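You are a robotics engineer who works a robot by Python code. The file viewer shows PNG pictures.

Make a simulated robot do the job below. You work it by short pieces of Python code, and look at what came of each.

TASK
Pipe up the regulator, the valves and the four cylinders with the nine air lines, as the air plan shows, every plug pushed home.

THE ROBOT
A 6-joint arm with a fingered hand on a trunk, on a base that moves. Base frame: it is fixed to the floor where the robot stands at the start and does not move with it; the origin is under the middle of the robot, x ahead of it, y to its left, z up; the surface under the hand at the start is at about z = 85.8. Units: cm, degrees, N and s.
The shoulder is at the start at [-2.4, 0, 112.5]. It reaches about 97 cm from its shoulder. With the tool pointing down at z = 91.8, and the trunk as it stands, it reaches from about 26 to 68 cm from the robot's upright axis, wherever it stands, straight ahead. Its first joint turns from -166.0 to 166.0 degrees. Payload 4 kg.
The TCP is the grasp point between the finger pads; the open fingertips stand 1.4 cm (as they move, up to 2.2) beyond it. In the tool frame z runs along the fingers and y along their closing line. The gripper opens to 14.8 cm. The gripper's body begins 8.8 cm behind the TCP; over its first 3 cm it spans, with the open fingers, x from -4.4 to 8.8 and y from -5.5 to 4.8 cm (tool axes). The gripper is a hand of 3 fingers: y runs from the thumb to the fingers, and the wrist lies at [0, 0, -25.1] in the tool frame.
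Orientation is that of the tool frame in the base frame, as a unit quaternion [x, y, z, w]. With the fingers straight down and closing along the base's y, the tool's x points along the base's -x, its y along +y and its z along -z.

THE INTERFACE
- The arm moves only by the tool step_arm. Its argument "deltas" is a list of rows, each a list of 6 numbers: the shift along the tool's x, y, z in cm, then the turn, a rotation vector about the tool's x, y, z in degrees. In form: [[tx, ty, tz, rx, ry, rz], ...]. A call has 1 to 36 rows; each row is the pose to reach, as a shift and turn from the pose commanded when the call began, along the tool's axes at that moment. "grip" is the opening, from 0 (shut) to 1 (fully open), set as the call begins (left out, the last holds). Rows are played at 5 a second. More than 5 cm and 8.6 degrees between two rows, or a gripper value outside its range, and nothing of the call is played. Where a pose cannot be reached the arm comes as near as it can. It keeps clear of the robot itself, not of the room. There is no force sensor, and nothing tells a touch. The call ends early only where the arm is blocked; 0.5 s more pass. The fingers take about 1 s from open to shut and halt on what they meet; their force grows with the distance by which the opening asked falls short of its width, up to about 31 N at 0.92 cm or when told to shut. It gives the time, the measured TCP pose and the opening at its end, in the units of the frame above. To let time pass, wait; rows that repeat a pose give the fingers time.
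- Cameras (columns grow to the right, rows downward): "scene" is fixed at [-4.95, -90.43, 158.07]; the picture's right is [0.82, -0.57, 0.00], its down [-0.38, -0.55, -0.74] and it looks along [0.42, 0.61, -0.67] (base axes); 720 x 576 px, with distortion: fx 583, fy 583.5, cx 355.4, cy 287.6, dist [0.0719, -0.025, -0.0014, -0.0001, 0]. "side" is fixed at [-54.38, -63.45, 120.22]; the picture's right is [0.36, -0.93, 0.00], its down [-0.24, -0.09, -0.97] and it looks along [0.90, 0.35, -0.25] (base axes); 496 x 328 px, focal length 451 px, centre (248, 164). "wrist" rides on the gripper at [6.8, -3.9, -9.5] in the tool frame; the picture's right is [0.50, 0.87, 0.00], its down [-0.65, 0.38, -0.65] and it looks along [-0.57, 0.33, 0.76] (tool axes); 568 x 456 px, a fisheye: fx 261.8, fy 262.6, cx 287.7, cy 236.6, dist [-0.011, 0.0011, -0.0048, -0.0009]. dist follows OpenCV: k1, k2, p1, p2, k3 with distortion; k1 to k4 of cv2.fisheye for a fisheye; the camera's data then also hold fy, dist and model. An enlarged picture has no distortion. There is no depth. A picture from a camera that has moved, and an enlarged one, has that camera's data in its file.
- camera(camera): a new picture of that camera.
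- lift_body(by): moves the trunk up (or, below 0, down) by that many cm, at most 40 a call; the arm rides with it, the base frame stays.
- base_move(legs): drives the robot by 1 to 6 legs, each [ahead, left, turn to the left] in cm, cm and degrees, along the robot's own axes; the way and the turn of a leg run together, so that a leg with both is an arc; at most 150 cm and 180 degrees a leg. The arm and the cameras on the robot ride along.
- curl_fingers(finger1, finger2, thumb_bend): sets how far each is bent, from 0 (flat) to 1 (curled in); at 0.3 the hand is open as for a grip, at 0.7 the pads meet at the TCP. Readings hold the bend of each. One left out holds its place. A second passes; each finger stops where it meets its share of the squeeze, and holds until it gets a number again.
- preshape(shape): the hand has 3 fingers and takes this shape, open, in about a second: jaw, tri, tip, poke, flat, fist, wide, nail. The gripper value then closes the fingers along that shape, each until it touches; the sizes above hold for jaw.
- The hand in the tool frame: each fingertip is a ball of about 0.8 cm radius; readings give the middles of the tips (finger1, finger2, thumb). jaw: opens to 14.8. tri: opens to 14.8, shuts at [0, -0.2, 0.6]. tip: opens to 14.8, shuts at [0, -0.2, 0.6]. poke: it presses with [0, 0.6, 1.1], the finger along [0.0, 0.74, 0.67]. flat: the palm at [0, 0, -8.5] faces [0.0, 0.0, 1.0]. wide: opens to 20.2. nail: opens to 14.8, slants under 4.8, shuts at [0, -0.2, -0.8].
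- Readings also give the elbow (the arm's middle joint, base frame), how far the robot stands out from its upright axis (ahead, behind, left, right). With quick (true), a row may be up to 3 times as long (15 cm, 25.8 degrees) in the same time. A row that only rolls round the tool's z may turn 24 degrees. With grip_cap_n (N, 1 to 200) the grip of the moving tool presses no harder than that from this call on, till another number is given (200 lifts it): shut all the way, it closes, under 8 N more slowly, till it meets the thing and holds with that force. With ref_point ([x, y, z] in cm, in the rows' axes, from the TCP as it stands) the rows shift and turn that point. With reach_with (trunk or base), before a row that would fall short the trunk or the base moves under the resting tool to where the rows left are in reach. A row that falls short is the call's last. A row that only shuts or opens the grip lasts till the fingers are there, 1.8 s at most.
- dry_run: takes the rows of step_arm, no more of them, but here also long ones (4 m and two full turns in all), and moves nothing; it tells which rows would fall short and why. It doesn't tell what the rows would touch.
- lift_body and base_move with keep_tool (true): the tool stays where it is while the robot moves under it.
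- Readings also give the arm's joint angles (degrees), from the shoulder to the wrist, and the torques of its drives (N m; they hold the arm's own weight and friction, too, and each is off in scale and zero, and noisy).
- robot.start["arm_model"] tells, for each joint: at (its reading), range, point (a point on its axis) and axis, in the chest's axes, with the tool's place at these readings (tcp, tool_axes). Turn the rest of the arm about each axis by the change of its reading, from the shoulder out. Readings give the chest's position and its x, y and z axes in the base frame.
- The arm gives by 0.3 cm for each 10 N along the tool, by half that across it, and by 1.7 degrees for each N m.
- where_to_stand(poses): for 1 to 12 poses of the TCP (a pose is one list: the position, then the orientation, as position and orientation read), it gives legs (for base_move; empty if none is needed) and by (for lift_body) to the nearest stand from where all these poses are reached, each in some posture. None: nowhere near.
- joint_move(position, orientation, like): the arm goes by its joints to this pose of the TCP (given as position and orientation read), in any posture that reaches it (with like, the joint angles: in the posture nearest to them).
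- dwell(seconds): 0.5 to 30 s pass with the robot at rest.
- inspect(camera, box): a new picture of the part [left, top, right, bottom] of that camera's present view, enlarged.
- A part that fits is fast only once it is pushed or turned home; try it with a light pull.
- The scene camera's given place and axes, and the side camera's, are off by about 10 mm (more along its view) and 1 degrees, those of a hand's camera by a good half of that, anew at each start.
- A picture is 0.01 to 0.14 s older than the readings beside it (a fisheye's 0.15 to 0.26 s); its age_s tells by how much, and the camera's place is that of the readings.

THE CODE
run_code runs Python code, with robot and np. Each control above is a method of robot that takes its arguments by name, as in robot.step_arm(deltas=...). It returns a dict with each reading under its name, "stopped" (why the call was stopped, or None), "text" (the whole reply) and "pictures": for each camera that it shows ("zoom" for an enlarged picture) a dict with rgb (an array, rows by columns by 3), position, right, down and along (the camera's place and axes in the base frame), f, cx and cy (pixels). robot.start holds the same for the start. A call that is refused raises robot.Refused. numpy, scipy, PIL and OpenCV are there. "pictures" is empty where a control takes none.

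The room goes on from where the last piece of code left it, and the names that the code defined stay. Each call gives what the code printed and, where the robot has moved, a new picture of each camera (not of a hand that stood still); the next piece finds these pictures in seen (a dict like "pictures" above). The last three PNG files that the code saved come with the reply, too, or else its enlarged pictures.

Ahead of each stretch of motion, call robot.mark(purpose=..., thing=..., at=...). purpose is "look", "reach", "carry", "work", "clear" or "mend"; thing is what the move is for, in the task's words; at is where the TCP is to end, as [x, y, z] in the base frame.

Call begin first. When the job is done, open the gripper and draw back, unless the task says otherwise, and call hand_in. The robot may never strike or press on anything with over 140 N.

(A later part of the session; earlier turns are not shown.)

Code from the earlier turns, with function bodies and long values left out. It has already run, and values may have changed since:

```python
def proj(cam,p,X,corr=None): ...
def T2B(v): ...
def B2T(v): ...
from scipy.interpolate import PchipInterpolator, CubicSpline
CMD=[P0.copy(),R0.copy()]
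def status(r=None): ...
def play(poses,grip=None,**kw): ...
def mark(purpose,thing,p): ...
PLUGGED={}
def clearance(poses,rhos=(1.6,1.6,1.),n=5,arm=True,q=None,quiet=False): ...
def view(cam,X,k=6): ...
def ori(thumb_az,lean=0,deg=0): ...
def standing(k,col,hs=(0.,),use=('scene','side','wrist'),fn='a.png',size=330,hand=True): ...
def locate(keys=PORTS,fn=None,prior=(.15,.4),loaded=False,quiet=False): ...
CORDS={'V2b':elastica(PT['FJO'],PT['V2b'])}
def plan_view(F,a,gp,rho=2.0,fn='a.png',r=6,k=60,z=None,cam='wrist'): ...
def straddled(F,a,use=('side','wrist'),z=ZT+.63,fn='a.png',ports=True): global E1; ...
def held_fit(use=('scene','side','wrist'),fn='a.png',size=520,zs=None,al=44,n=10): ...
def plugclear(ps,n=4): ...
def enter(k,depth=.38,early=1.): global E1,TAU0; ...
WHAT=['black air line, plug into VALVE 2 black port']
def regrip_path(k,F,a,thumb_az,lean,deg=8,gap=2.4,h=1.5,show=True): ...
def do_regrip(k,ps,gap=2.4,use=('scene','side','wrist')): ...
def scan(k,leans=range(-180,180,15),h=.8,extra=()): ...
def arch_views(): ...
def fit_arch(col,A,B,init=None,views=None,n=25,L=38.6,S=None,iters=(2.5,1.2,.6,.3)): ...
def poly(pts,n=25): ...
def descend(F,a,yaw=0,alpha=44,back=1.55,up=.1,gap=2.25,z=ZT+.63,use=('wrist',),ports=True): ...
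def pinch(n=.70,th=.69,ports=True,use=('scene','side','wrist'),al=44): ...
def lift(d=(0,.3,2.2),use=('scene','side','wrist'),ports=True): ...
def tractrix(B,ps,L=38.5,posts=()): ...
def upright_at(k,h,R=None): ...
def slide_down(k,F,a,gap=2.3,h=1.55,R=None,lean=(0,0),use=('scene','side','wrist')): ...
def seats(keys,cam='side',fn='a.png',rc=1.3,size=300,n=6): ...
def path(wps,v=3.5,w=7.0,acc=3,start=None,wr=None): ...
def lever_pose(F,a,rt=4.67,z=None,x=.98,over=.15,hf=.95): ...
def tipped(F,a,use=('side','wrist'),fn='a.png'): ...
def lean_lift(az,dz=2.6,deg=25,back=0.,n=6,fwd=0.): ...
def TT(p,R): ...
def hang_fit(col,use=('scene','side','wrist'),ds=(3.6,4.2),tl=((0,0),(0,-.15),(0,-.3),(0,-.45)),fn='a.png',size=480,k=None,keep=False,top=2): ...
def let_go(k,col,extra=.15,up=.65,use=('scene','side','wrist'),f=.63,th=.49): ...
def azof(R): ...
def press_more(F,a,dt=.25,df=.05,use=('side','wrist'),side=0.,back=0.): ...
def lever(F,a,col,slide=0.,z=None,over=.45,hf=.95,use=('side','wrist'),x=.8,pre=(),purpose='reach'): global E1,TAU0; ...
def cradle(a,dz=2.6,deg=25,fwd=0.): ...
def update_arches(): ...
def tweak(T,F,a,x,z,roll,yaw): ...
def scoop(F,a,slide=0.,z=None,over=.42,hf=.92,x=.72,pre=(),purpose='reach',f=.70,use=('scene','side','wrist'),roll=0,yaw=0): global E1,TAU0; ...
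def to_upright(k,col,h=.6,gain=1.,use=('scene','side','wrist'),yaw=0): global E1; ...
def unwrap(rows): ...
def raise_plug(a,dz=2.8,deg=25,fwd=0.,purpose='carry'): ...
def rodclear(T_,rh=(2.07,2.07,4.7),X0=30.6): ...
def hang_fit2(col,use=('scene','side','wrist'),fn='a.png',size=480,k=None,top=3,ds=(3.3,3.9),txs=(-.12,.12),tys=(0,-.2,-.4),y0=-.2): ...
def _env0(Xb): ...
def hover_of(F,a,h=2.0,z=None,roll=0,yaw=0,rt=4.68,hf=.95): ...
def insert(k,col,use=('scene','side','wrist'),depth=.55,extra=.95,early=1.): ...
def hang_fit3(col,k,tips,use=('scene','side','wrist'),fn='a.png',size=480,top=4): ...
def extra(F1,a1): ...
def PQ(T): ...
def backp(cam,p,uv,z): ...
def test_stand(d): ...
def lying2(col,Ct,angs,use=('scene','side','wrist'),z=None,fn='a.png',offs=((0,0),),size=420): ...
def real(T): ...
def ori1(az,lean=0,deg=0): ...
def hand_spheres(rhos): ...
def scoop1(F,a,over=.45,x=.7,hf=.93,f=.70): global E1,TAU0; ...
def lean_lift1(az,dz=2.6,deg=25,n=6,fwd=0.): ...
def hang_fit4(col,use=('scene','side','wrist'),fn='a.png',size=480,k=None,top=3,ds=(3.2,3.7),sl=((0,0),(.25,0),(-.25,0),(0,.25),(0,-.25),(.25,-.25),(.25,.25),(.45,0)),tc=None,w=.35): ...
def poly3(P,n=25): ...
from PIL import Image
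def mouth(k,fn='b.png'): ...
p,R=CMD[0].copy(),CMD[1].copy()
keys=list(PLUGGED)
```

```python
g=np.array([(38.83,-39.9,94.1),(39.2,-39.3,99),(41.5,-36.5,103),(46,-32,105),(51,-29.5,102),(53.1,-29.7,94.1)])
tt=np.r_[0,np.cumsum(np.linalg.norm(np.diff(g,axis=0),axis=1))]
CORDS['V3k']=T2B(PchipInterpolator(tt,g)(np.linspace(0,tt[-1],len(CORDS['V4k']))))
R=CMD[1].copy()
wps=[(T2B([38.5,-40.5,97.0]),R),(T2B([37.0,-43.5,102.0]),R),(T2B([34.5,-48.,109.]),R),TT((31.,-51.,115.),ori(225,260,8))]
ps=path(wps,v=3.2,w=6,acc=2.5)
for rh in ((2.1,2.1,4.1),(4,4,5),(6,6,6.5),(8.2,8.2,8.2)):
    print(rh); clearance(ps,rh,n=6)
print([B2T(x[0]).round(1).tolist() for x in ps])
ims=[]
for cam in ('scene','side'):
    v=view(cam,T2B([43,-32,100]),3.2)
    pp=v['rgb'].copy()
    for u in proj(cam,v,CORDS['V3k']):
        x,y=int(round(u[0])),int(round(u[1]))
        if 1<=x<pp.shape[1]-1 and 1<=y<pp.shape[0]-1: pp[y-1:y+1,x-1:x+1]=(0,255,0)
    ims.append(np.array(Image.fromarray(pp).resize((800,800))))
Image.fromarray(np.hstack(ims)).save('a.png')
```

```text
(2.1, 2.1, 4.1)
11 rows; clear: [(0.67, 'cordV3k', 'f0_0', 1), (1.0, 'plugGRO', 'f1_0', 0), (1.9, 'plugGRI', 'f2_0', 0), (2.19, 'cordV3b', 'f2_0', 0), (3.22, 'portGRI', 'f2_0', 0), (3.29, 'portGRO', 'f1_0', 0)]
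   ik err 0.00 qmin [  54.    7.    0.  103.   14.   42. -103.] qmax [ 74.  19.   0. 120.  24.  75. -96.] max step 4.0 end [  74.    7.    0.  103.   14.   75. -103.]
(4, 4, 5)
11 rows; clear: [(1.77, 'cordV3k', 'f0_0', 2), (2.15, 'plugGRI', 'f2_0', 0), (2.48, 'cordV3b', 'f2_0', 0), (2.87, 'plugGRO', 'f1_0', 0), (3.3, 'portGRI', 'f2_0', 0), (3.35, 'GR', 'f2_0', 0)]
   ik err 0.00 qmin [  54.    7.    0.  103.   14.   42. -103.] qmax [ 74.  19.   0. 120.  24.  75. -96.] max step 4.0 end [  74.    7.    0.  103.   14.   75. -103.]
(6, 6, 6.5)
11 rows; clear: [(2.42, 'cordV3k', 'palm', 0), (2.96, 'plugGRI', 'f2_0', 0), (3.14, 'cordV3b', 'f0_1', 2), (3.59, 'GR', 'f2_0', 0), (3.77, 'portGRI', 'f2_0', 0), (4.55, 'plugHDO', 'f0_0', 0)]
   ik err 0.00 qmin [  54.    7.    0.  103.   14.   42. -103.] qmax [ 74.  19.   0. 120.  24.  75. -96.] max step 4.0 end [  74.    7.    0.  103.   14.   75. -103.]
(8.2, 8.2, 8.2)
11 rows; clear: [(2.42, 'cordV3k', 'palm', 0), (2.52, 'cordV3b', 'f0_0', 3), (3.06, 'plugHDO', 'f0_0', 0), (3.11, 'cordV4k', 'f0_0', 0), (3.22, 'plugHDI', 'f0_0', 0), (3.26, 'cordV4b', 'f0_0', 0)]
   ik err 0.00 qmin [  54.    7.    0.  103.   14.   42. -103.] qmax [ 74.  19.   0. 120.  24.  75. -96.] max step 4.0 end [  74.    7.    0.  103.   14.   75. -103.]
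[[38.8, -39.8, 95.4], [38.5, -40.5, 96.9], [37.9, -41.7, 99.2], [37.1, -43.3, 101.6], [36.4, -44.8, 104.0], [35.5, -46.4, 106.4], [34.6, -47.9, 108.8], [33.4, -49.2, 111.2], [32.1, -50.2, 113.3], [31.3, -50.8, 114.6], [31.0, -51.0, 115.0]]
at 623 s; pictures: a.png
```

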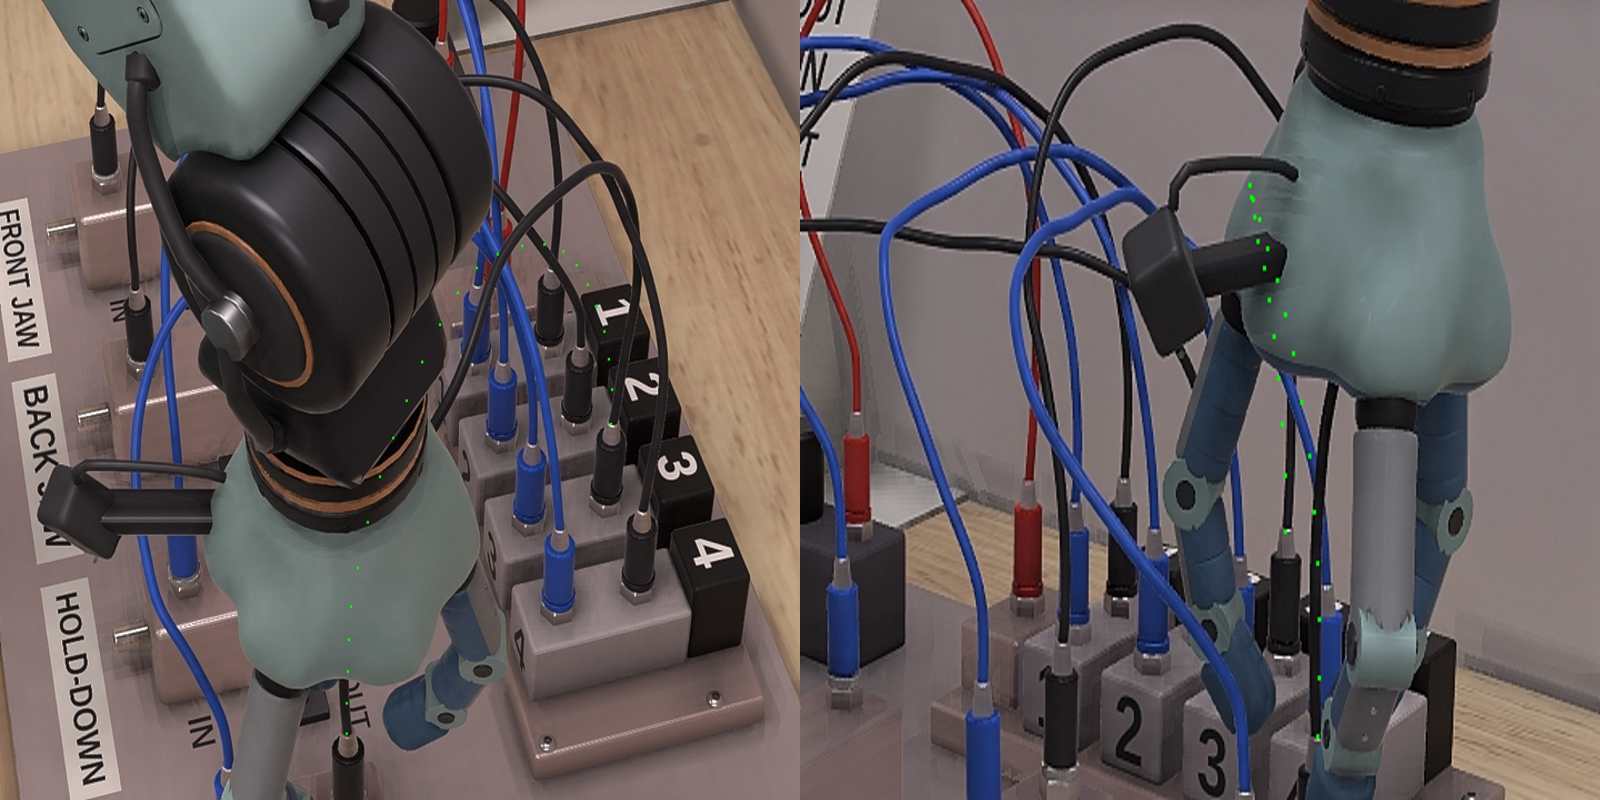

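```python
mark('clear',WHAT[0],ps[-1][0]); r=play(ps,grip=1); status()
```

```text
t 625.6 stopped None TCP(table) [ 30.95 -51.36 114.98] err [-0.05 -0.36 -0.02] [-0.   -0.17  0.17] gap 14.73 bend [0.3, 0.3, 0.3]
   tips [[7.08, 4.09, 0.6], [-7.12, 4.06, 0.62], [0.0, -8.22, 0.61]] q [74.6, 6.9, 0.0, 102.1, 13.8, 75.0, -103.3] tau [0.11, -11.34, 0.18, -5.36, 0.04, 0.14, 0.02]
at 626 s; pictures: scene, wrist, side, 3551_zoom.png
```

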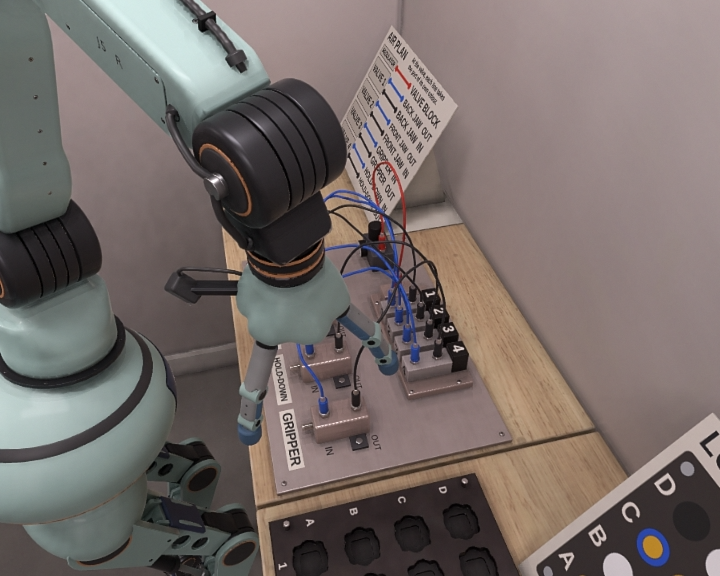

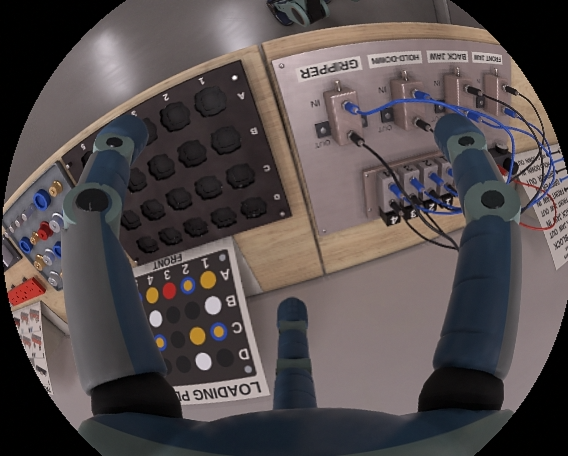

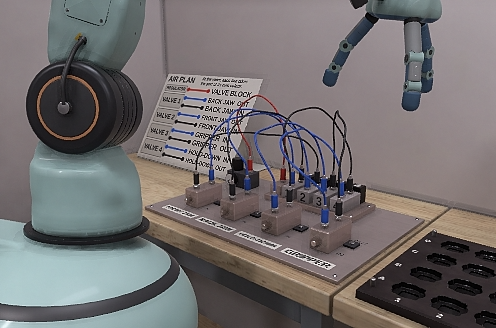

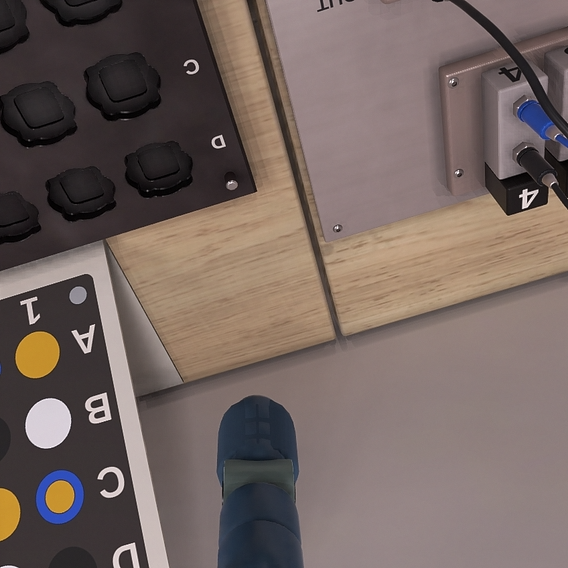

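```python
locate(quiet=True)
for k,c in PLUGGED.items():
    standing(k,c,(0.,),('scene','side'),fn=None)
seats(keys,'side',fn='a.png',size=300,n=6)
r1=robot.inspect(camera='side',box=[130,62,275,185])['pictures']['zoom']['rgb']
r2=robot.inspect(camera='side',box=[178,85,385,262])['pictures']['zoom']['rgb']
r3=robot.inspect(camera='wrist',box=[300,30,568,280])['pictures']['zoom']['rgb']
r4=robot.inspect(camera='scene',box=[270,150,500,470])['pictures']['zoom']['rgb']
def rs(x,h): return np.array(Image.fromarray(x).resize((int(x.shape[1]*h/x.shape[0]),h),Image.LANCZOS))
Image.fromarray(np.hstack([rs(r1,800),rs(r2,800)])).save('b.png')
Image.fromarray(np.hstack([rs(r3,900),rs(r4,900)])).save('c.png')
```

```text
FJO face - port [ 0.02  0.01 -0.08] axis [-0.049 -0.054 -0.997] [0, 0, 0, 62, 0, 12] score 64
V2b face - port [-0.04 -0.03 -0.07] axis [-0.007 -0.019 -1.   ] [62, 0, 6, 58, 0, 11] score 102
FJI face - port [ 0.01 -0.01 -0.02] axis [ 0.005  0.005 -1.   ] [0, 0, 0, 62, 0, 12] score 70
V2k face - port [ 0.   -0.04 -0.05] axis [ 0.007  0.009 -1.   ] [62, 0, 5, 61, 0, 12] score 95
BJO face - port [-0.01  0.01  0.  ] axis [ 0.    -0.028 -1.   ] [0, 0, 0, 62, 0, 12] score 67
V1b face - port [ 0.01  0.01 -0.07] axis [-0.001 -0.002 -1.   ] [57, 0, 5, 59, 0, 12] score 95
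BJI face - port [-0.    0.02 -0.07] axis [-0.064 -0.062 -0.996] [0, 0, 0, 62, 0, 13] score 58
V1k face - port [-0.03 -0.03 -0.09] axis [-0.035 -0.031 -0.999] [57, 0, 4, 59, 0, 12] score 91
REG face - port [-0.08 -0.06 -0.06] axis [-0.054 -0.054 -0.997] [53, 0, 8, 61, 0, 10] score 99
VB face - port [-0.    0.01 -0.07] axis [ 0.  0. -1.] [55, 0, 7, 62, 0, 11] score 100
GRI face - port [-0.04 -0.   -0.03] axis [ 0.008  0.002 -1.   ] [62, 0, 3, 61, 0, 11] score 120
V3b face - port [-0.04 -0.11 -0.04] axis [-0.023 -0.062 -0.998] [62, 0, 5, 62, 0, 12] score 94
HDI face - port [-0.01  0.06 -0.02] axis [-0.001 -0.007 -1.   ] [15, 0, 0, 62, 0, 9] score 68
V4b face - port [-0.05 -0.03 -0.04] axis [-0.006 -0.052 -0.999] [62, 0, 5, 60, 0, 12] score 95
V3k face - port [-0.   -0.02 -0.07] axis [-0.048 -0.044 -0.998] [61, 0, 6, 61, 0, 12] score 84
V4k face - port [-0.03 -0.01 -0.07] axis [-0.041 -0.048 -0.998] [61, 0, 6, 61, 0, 12] score 88
HDO face - port [-0.01 -0.01 -0.05] axis [-0. -0. -1.] [57, 0, 2, 62, 0, 9] score 102
GRO face - port [ 0.02  0.05 -0.05] axis [-0.001 -0.006 -1.   ] [61, 0, 1, 62, 0, 11] score 107
at 626 s; pictures: a.png
```

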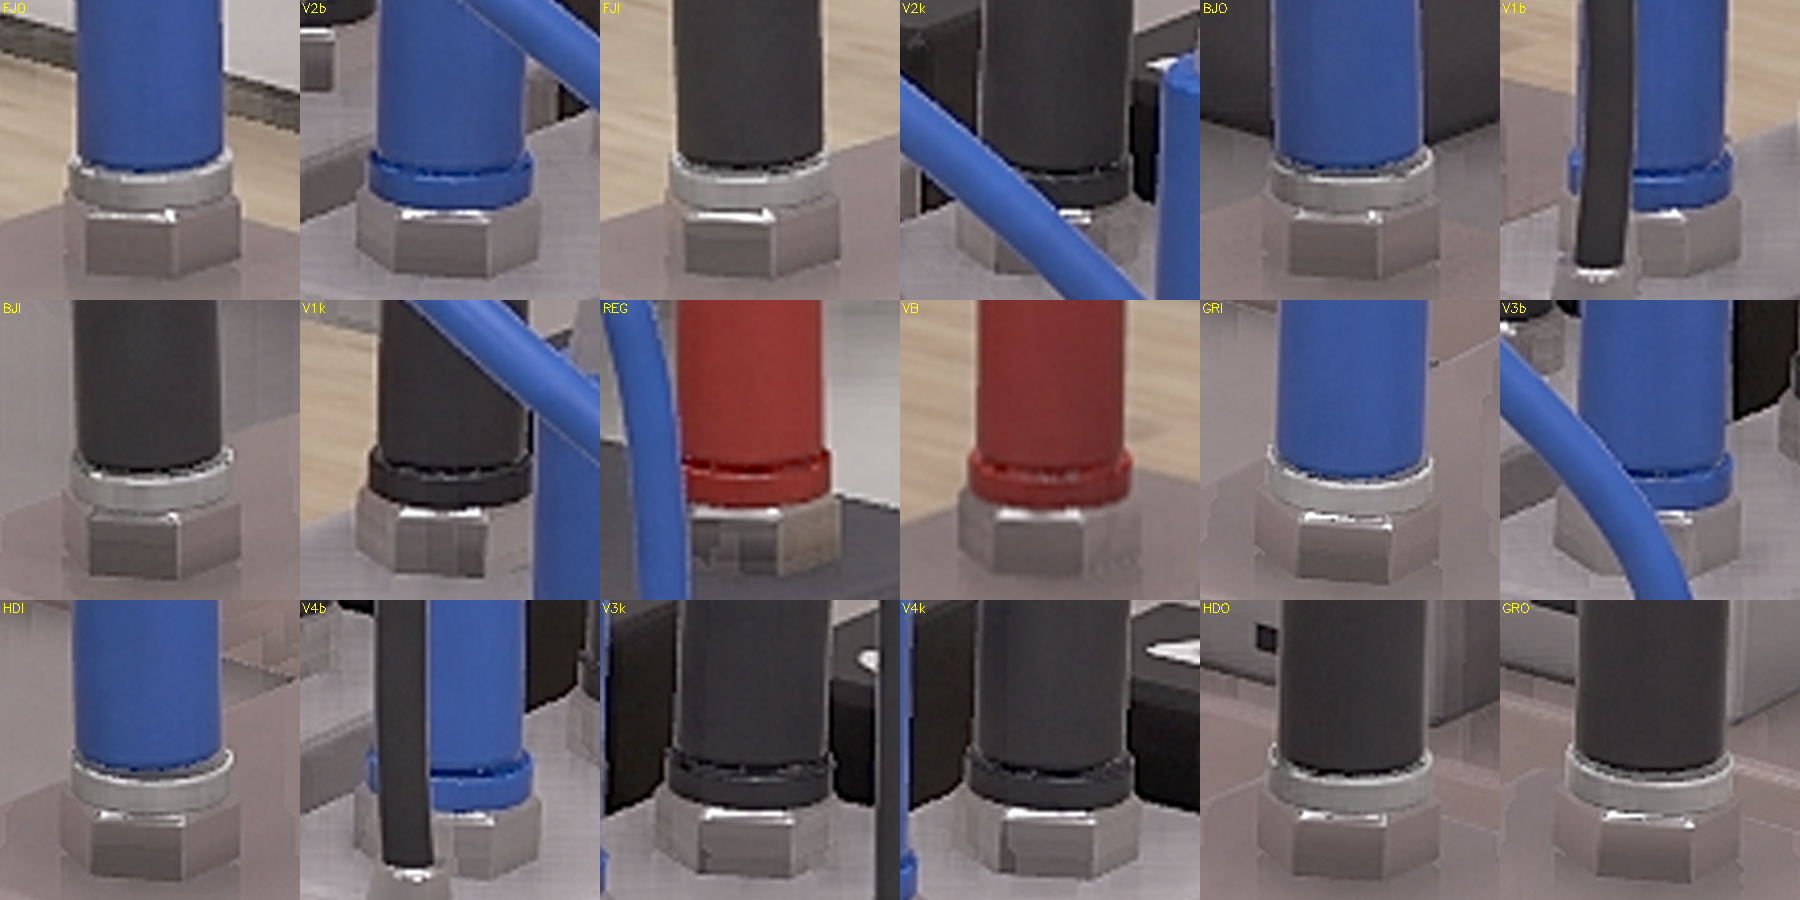

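```python
Image.fromarray(np.hstack([rs(r1,800),rs(r2,800)])).save('plan_final.png')
Image.fromarray(np.hstack([rs(r3,900),rs(r4,900)])).save('route_final.png')
print(r1.shape,r2.shape,r3.shape,r4.shape)
```

```text
(328, 496, 3) (328, 496, 3) (568, 568, 3) (579, 720, 3)
at 626 s; pictures: none, as the robot has not moved
```

```python
import os
print(os.getcwd(), [(f,os.path.getsize(f)) for f in ('plan_final.png','route_final.png','a.png','b.png','c.png') if os.path.exists(f)])
Image.fromarray(rs(r1,660)).save('a.png')
Image.fromarray(rs(r2,660)).save('b.png')
Image.fromarray(rs(r3,800)).save('c.png')
```

```text
/workdir/runs/start0 [('plan_final.png', 2186486), ('route_final.png', 2110608), ('a.png', 1188097), ('b.png', 2186486), ('c.png', 2110608)]
at 626 s; pictures: a.png, b.png, c.png
```

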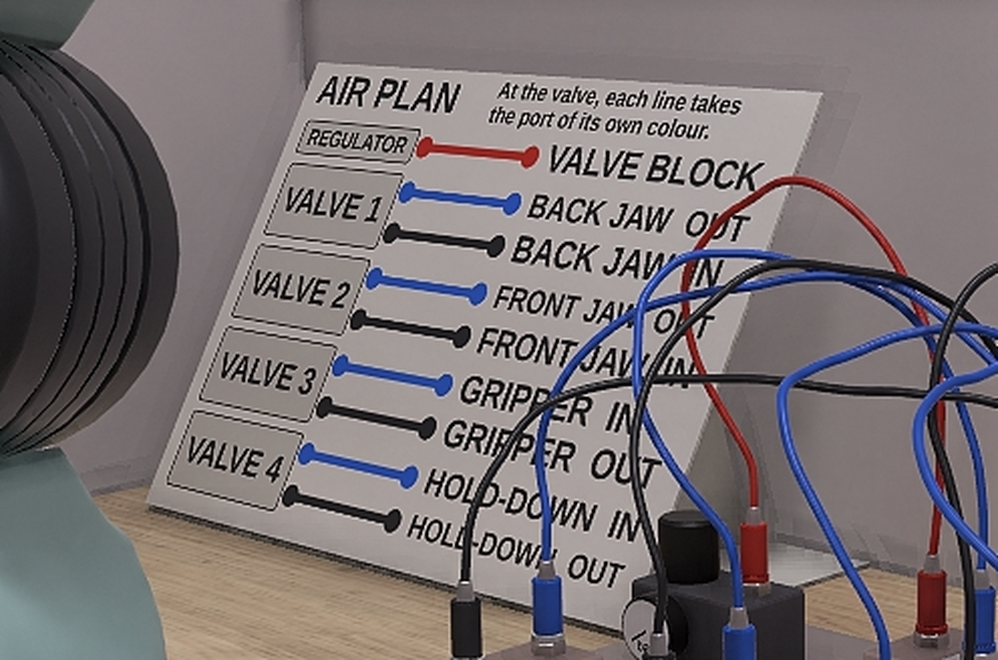

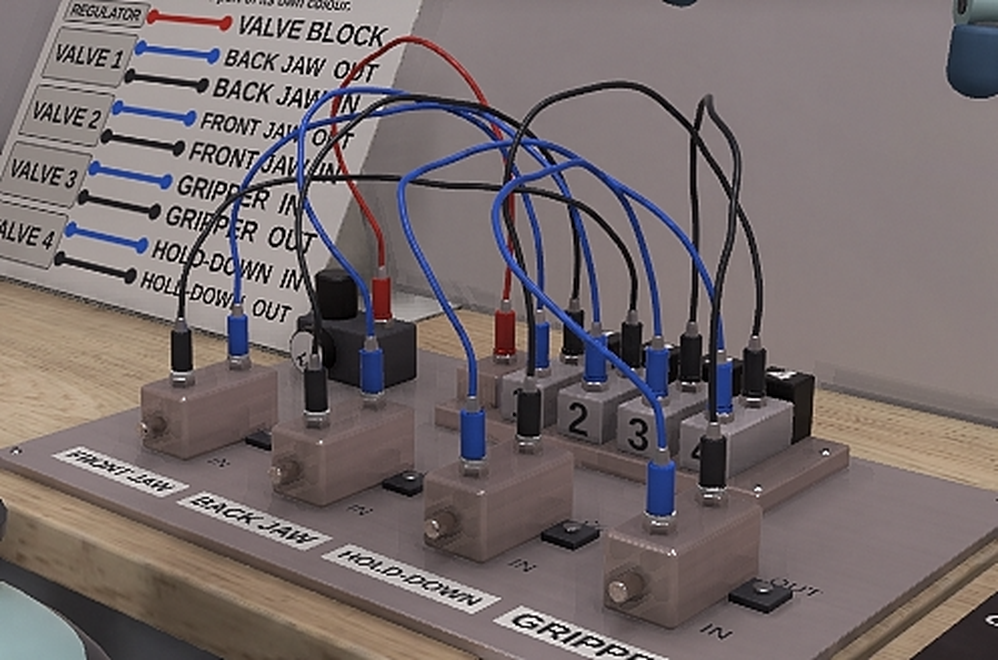

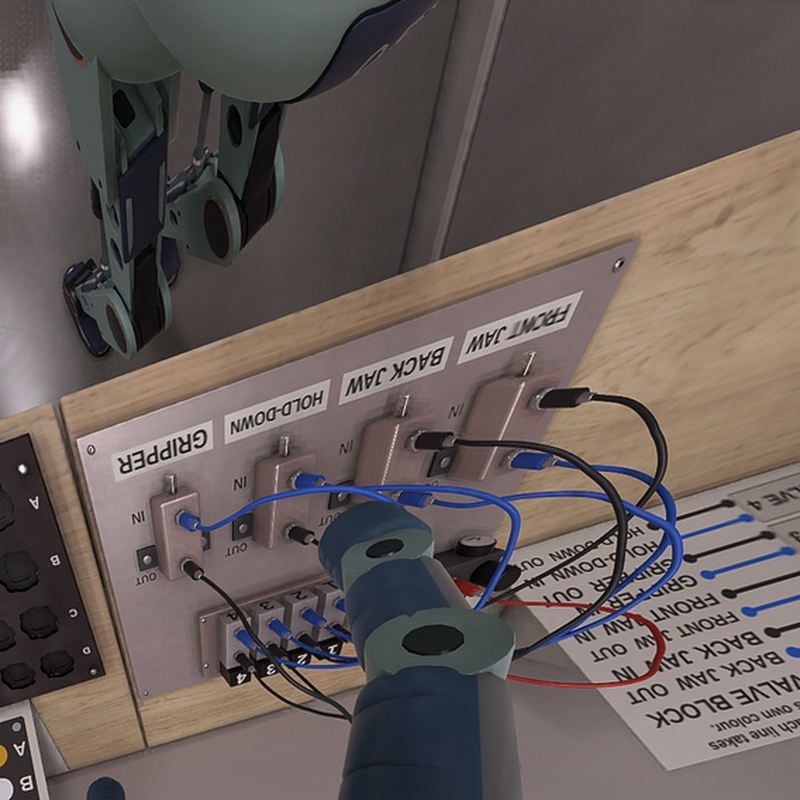

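```python
ra=robot.inspect(camera='side',box=[262,110,352,170])['pictures']['zoom']['rgb']
rb=robot.inspect(camera='scene',box=[335,200,455,330])['pictures']['zoom']['rgb']
rc_=robot.inspect(camera='side',box=[225,100,305,155])['pictures']['zoom']['rgb']
Image.fromarray(rs(ra,660)).save('a.png'); Image.fromarray(rs(rb,800)).save('b.png'); Image.fromarray(rs(rc_,660)).save('c.png')
```

```text
at 626 s; pictures: a.png, b.png, c.png
```

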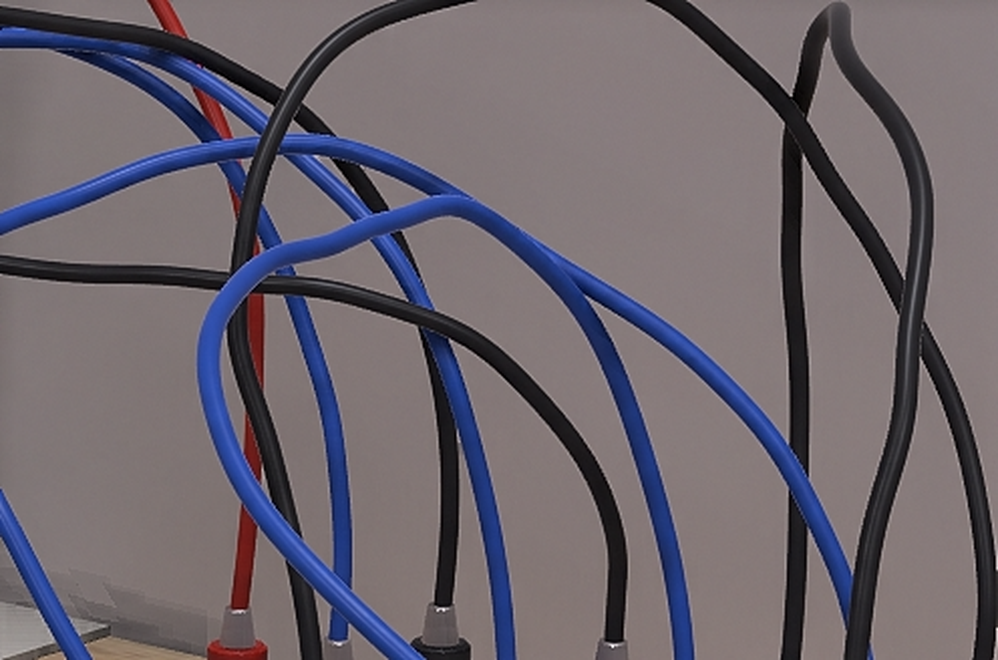

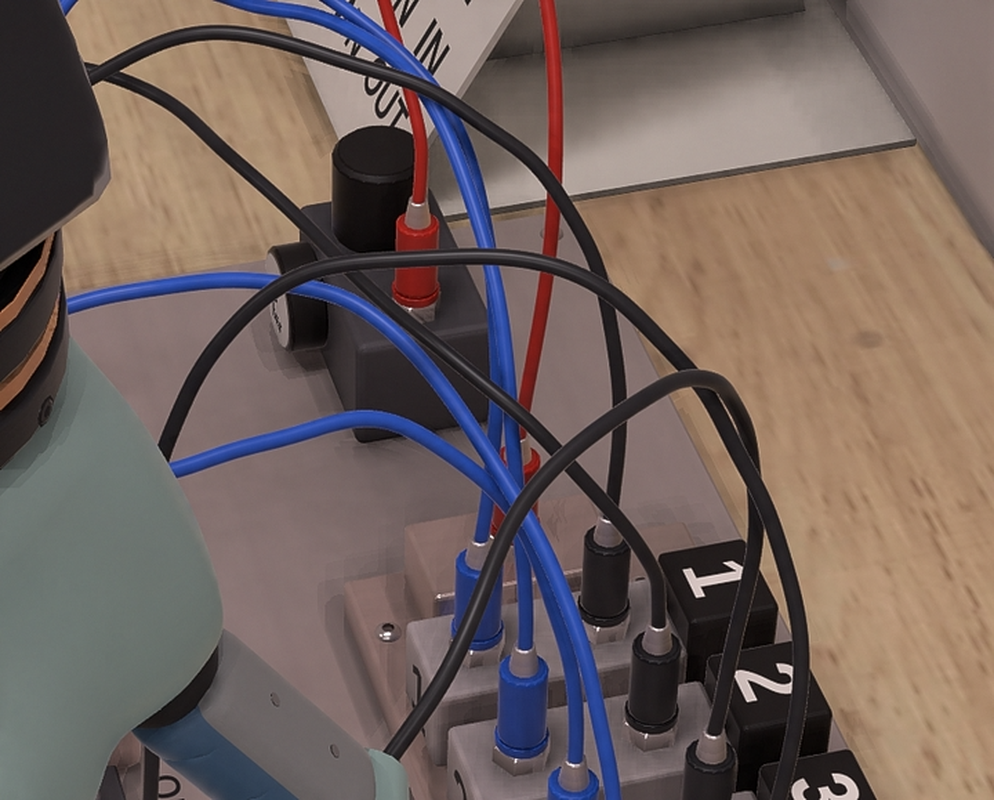

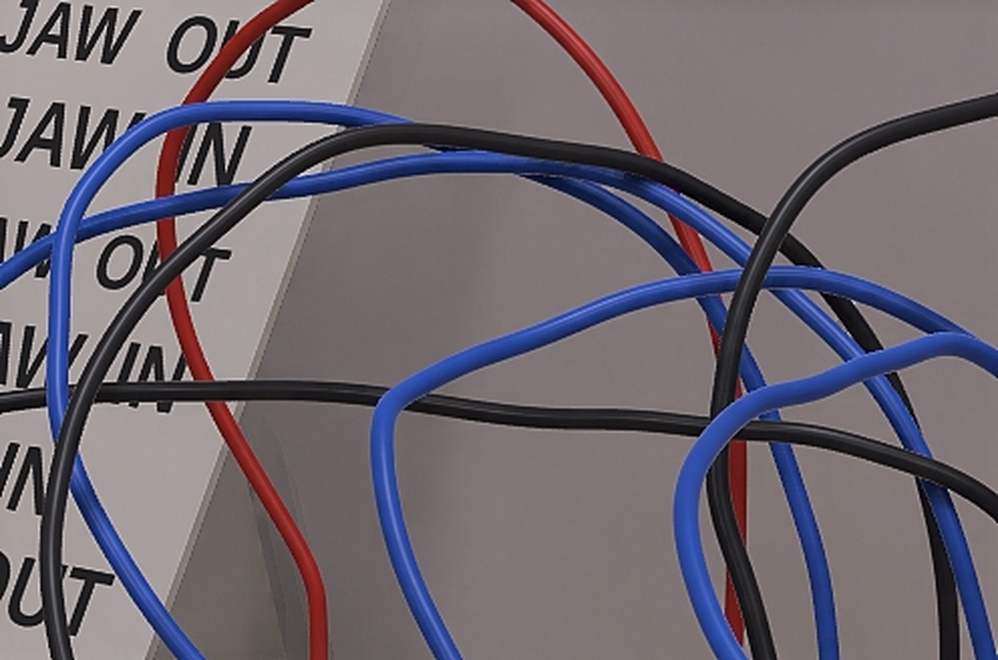

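Request:
hand_in()

```text
Handed in.
```

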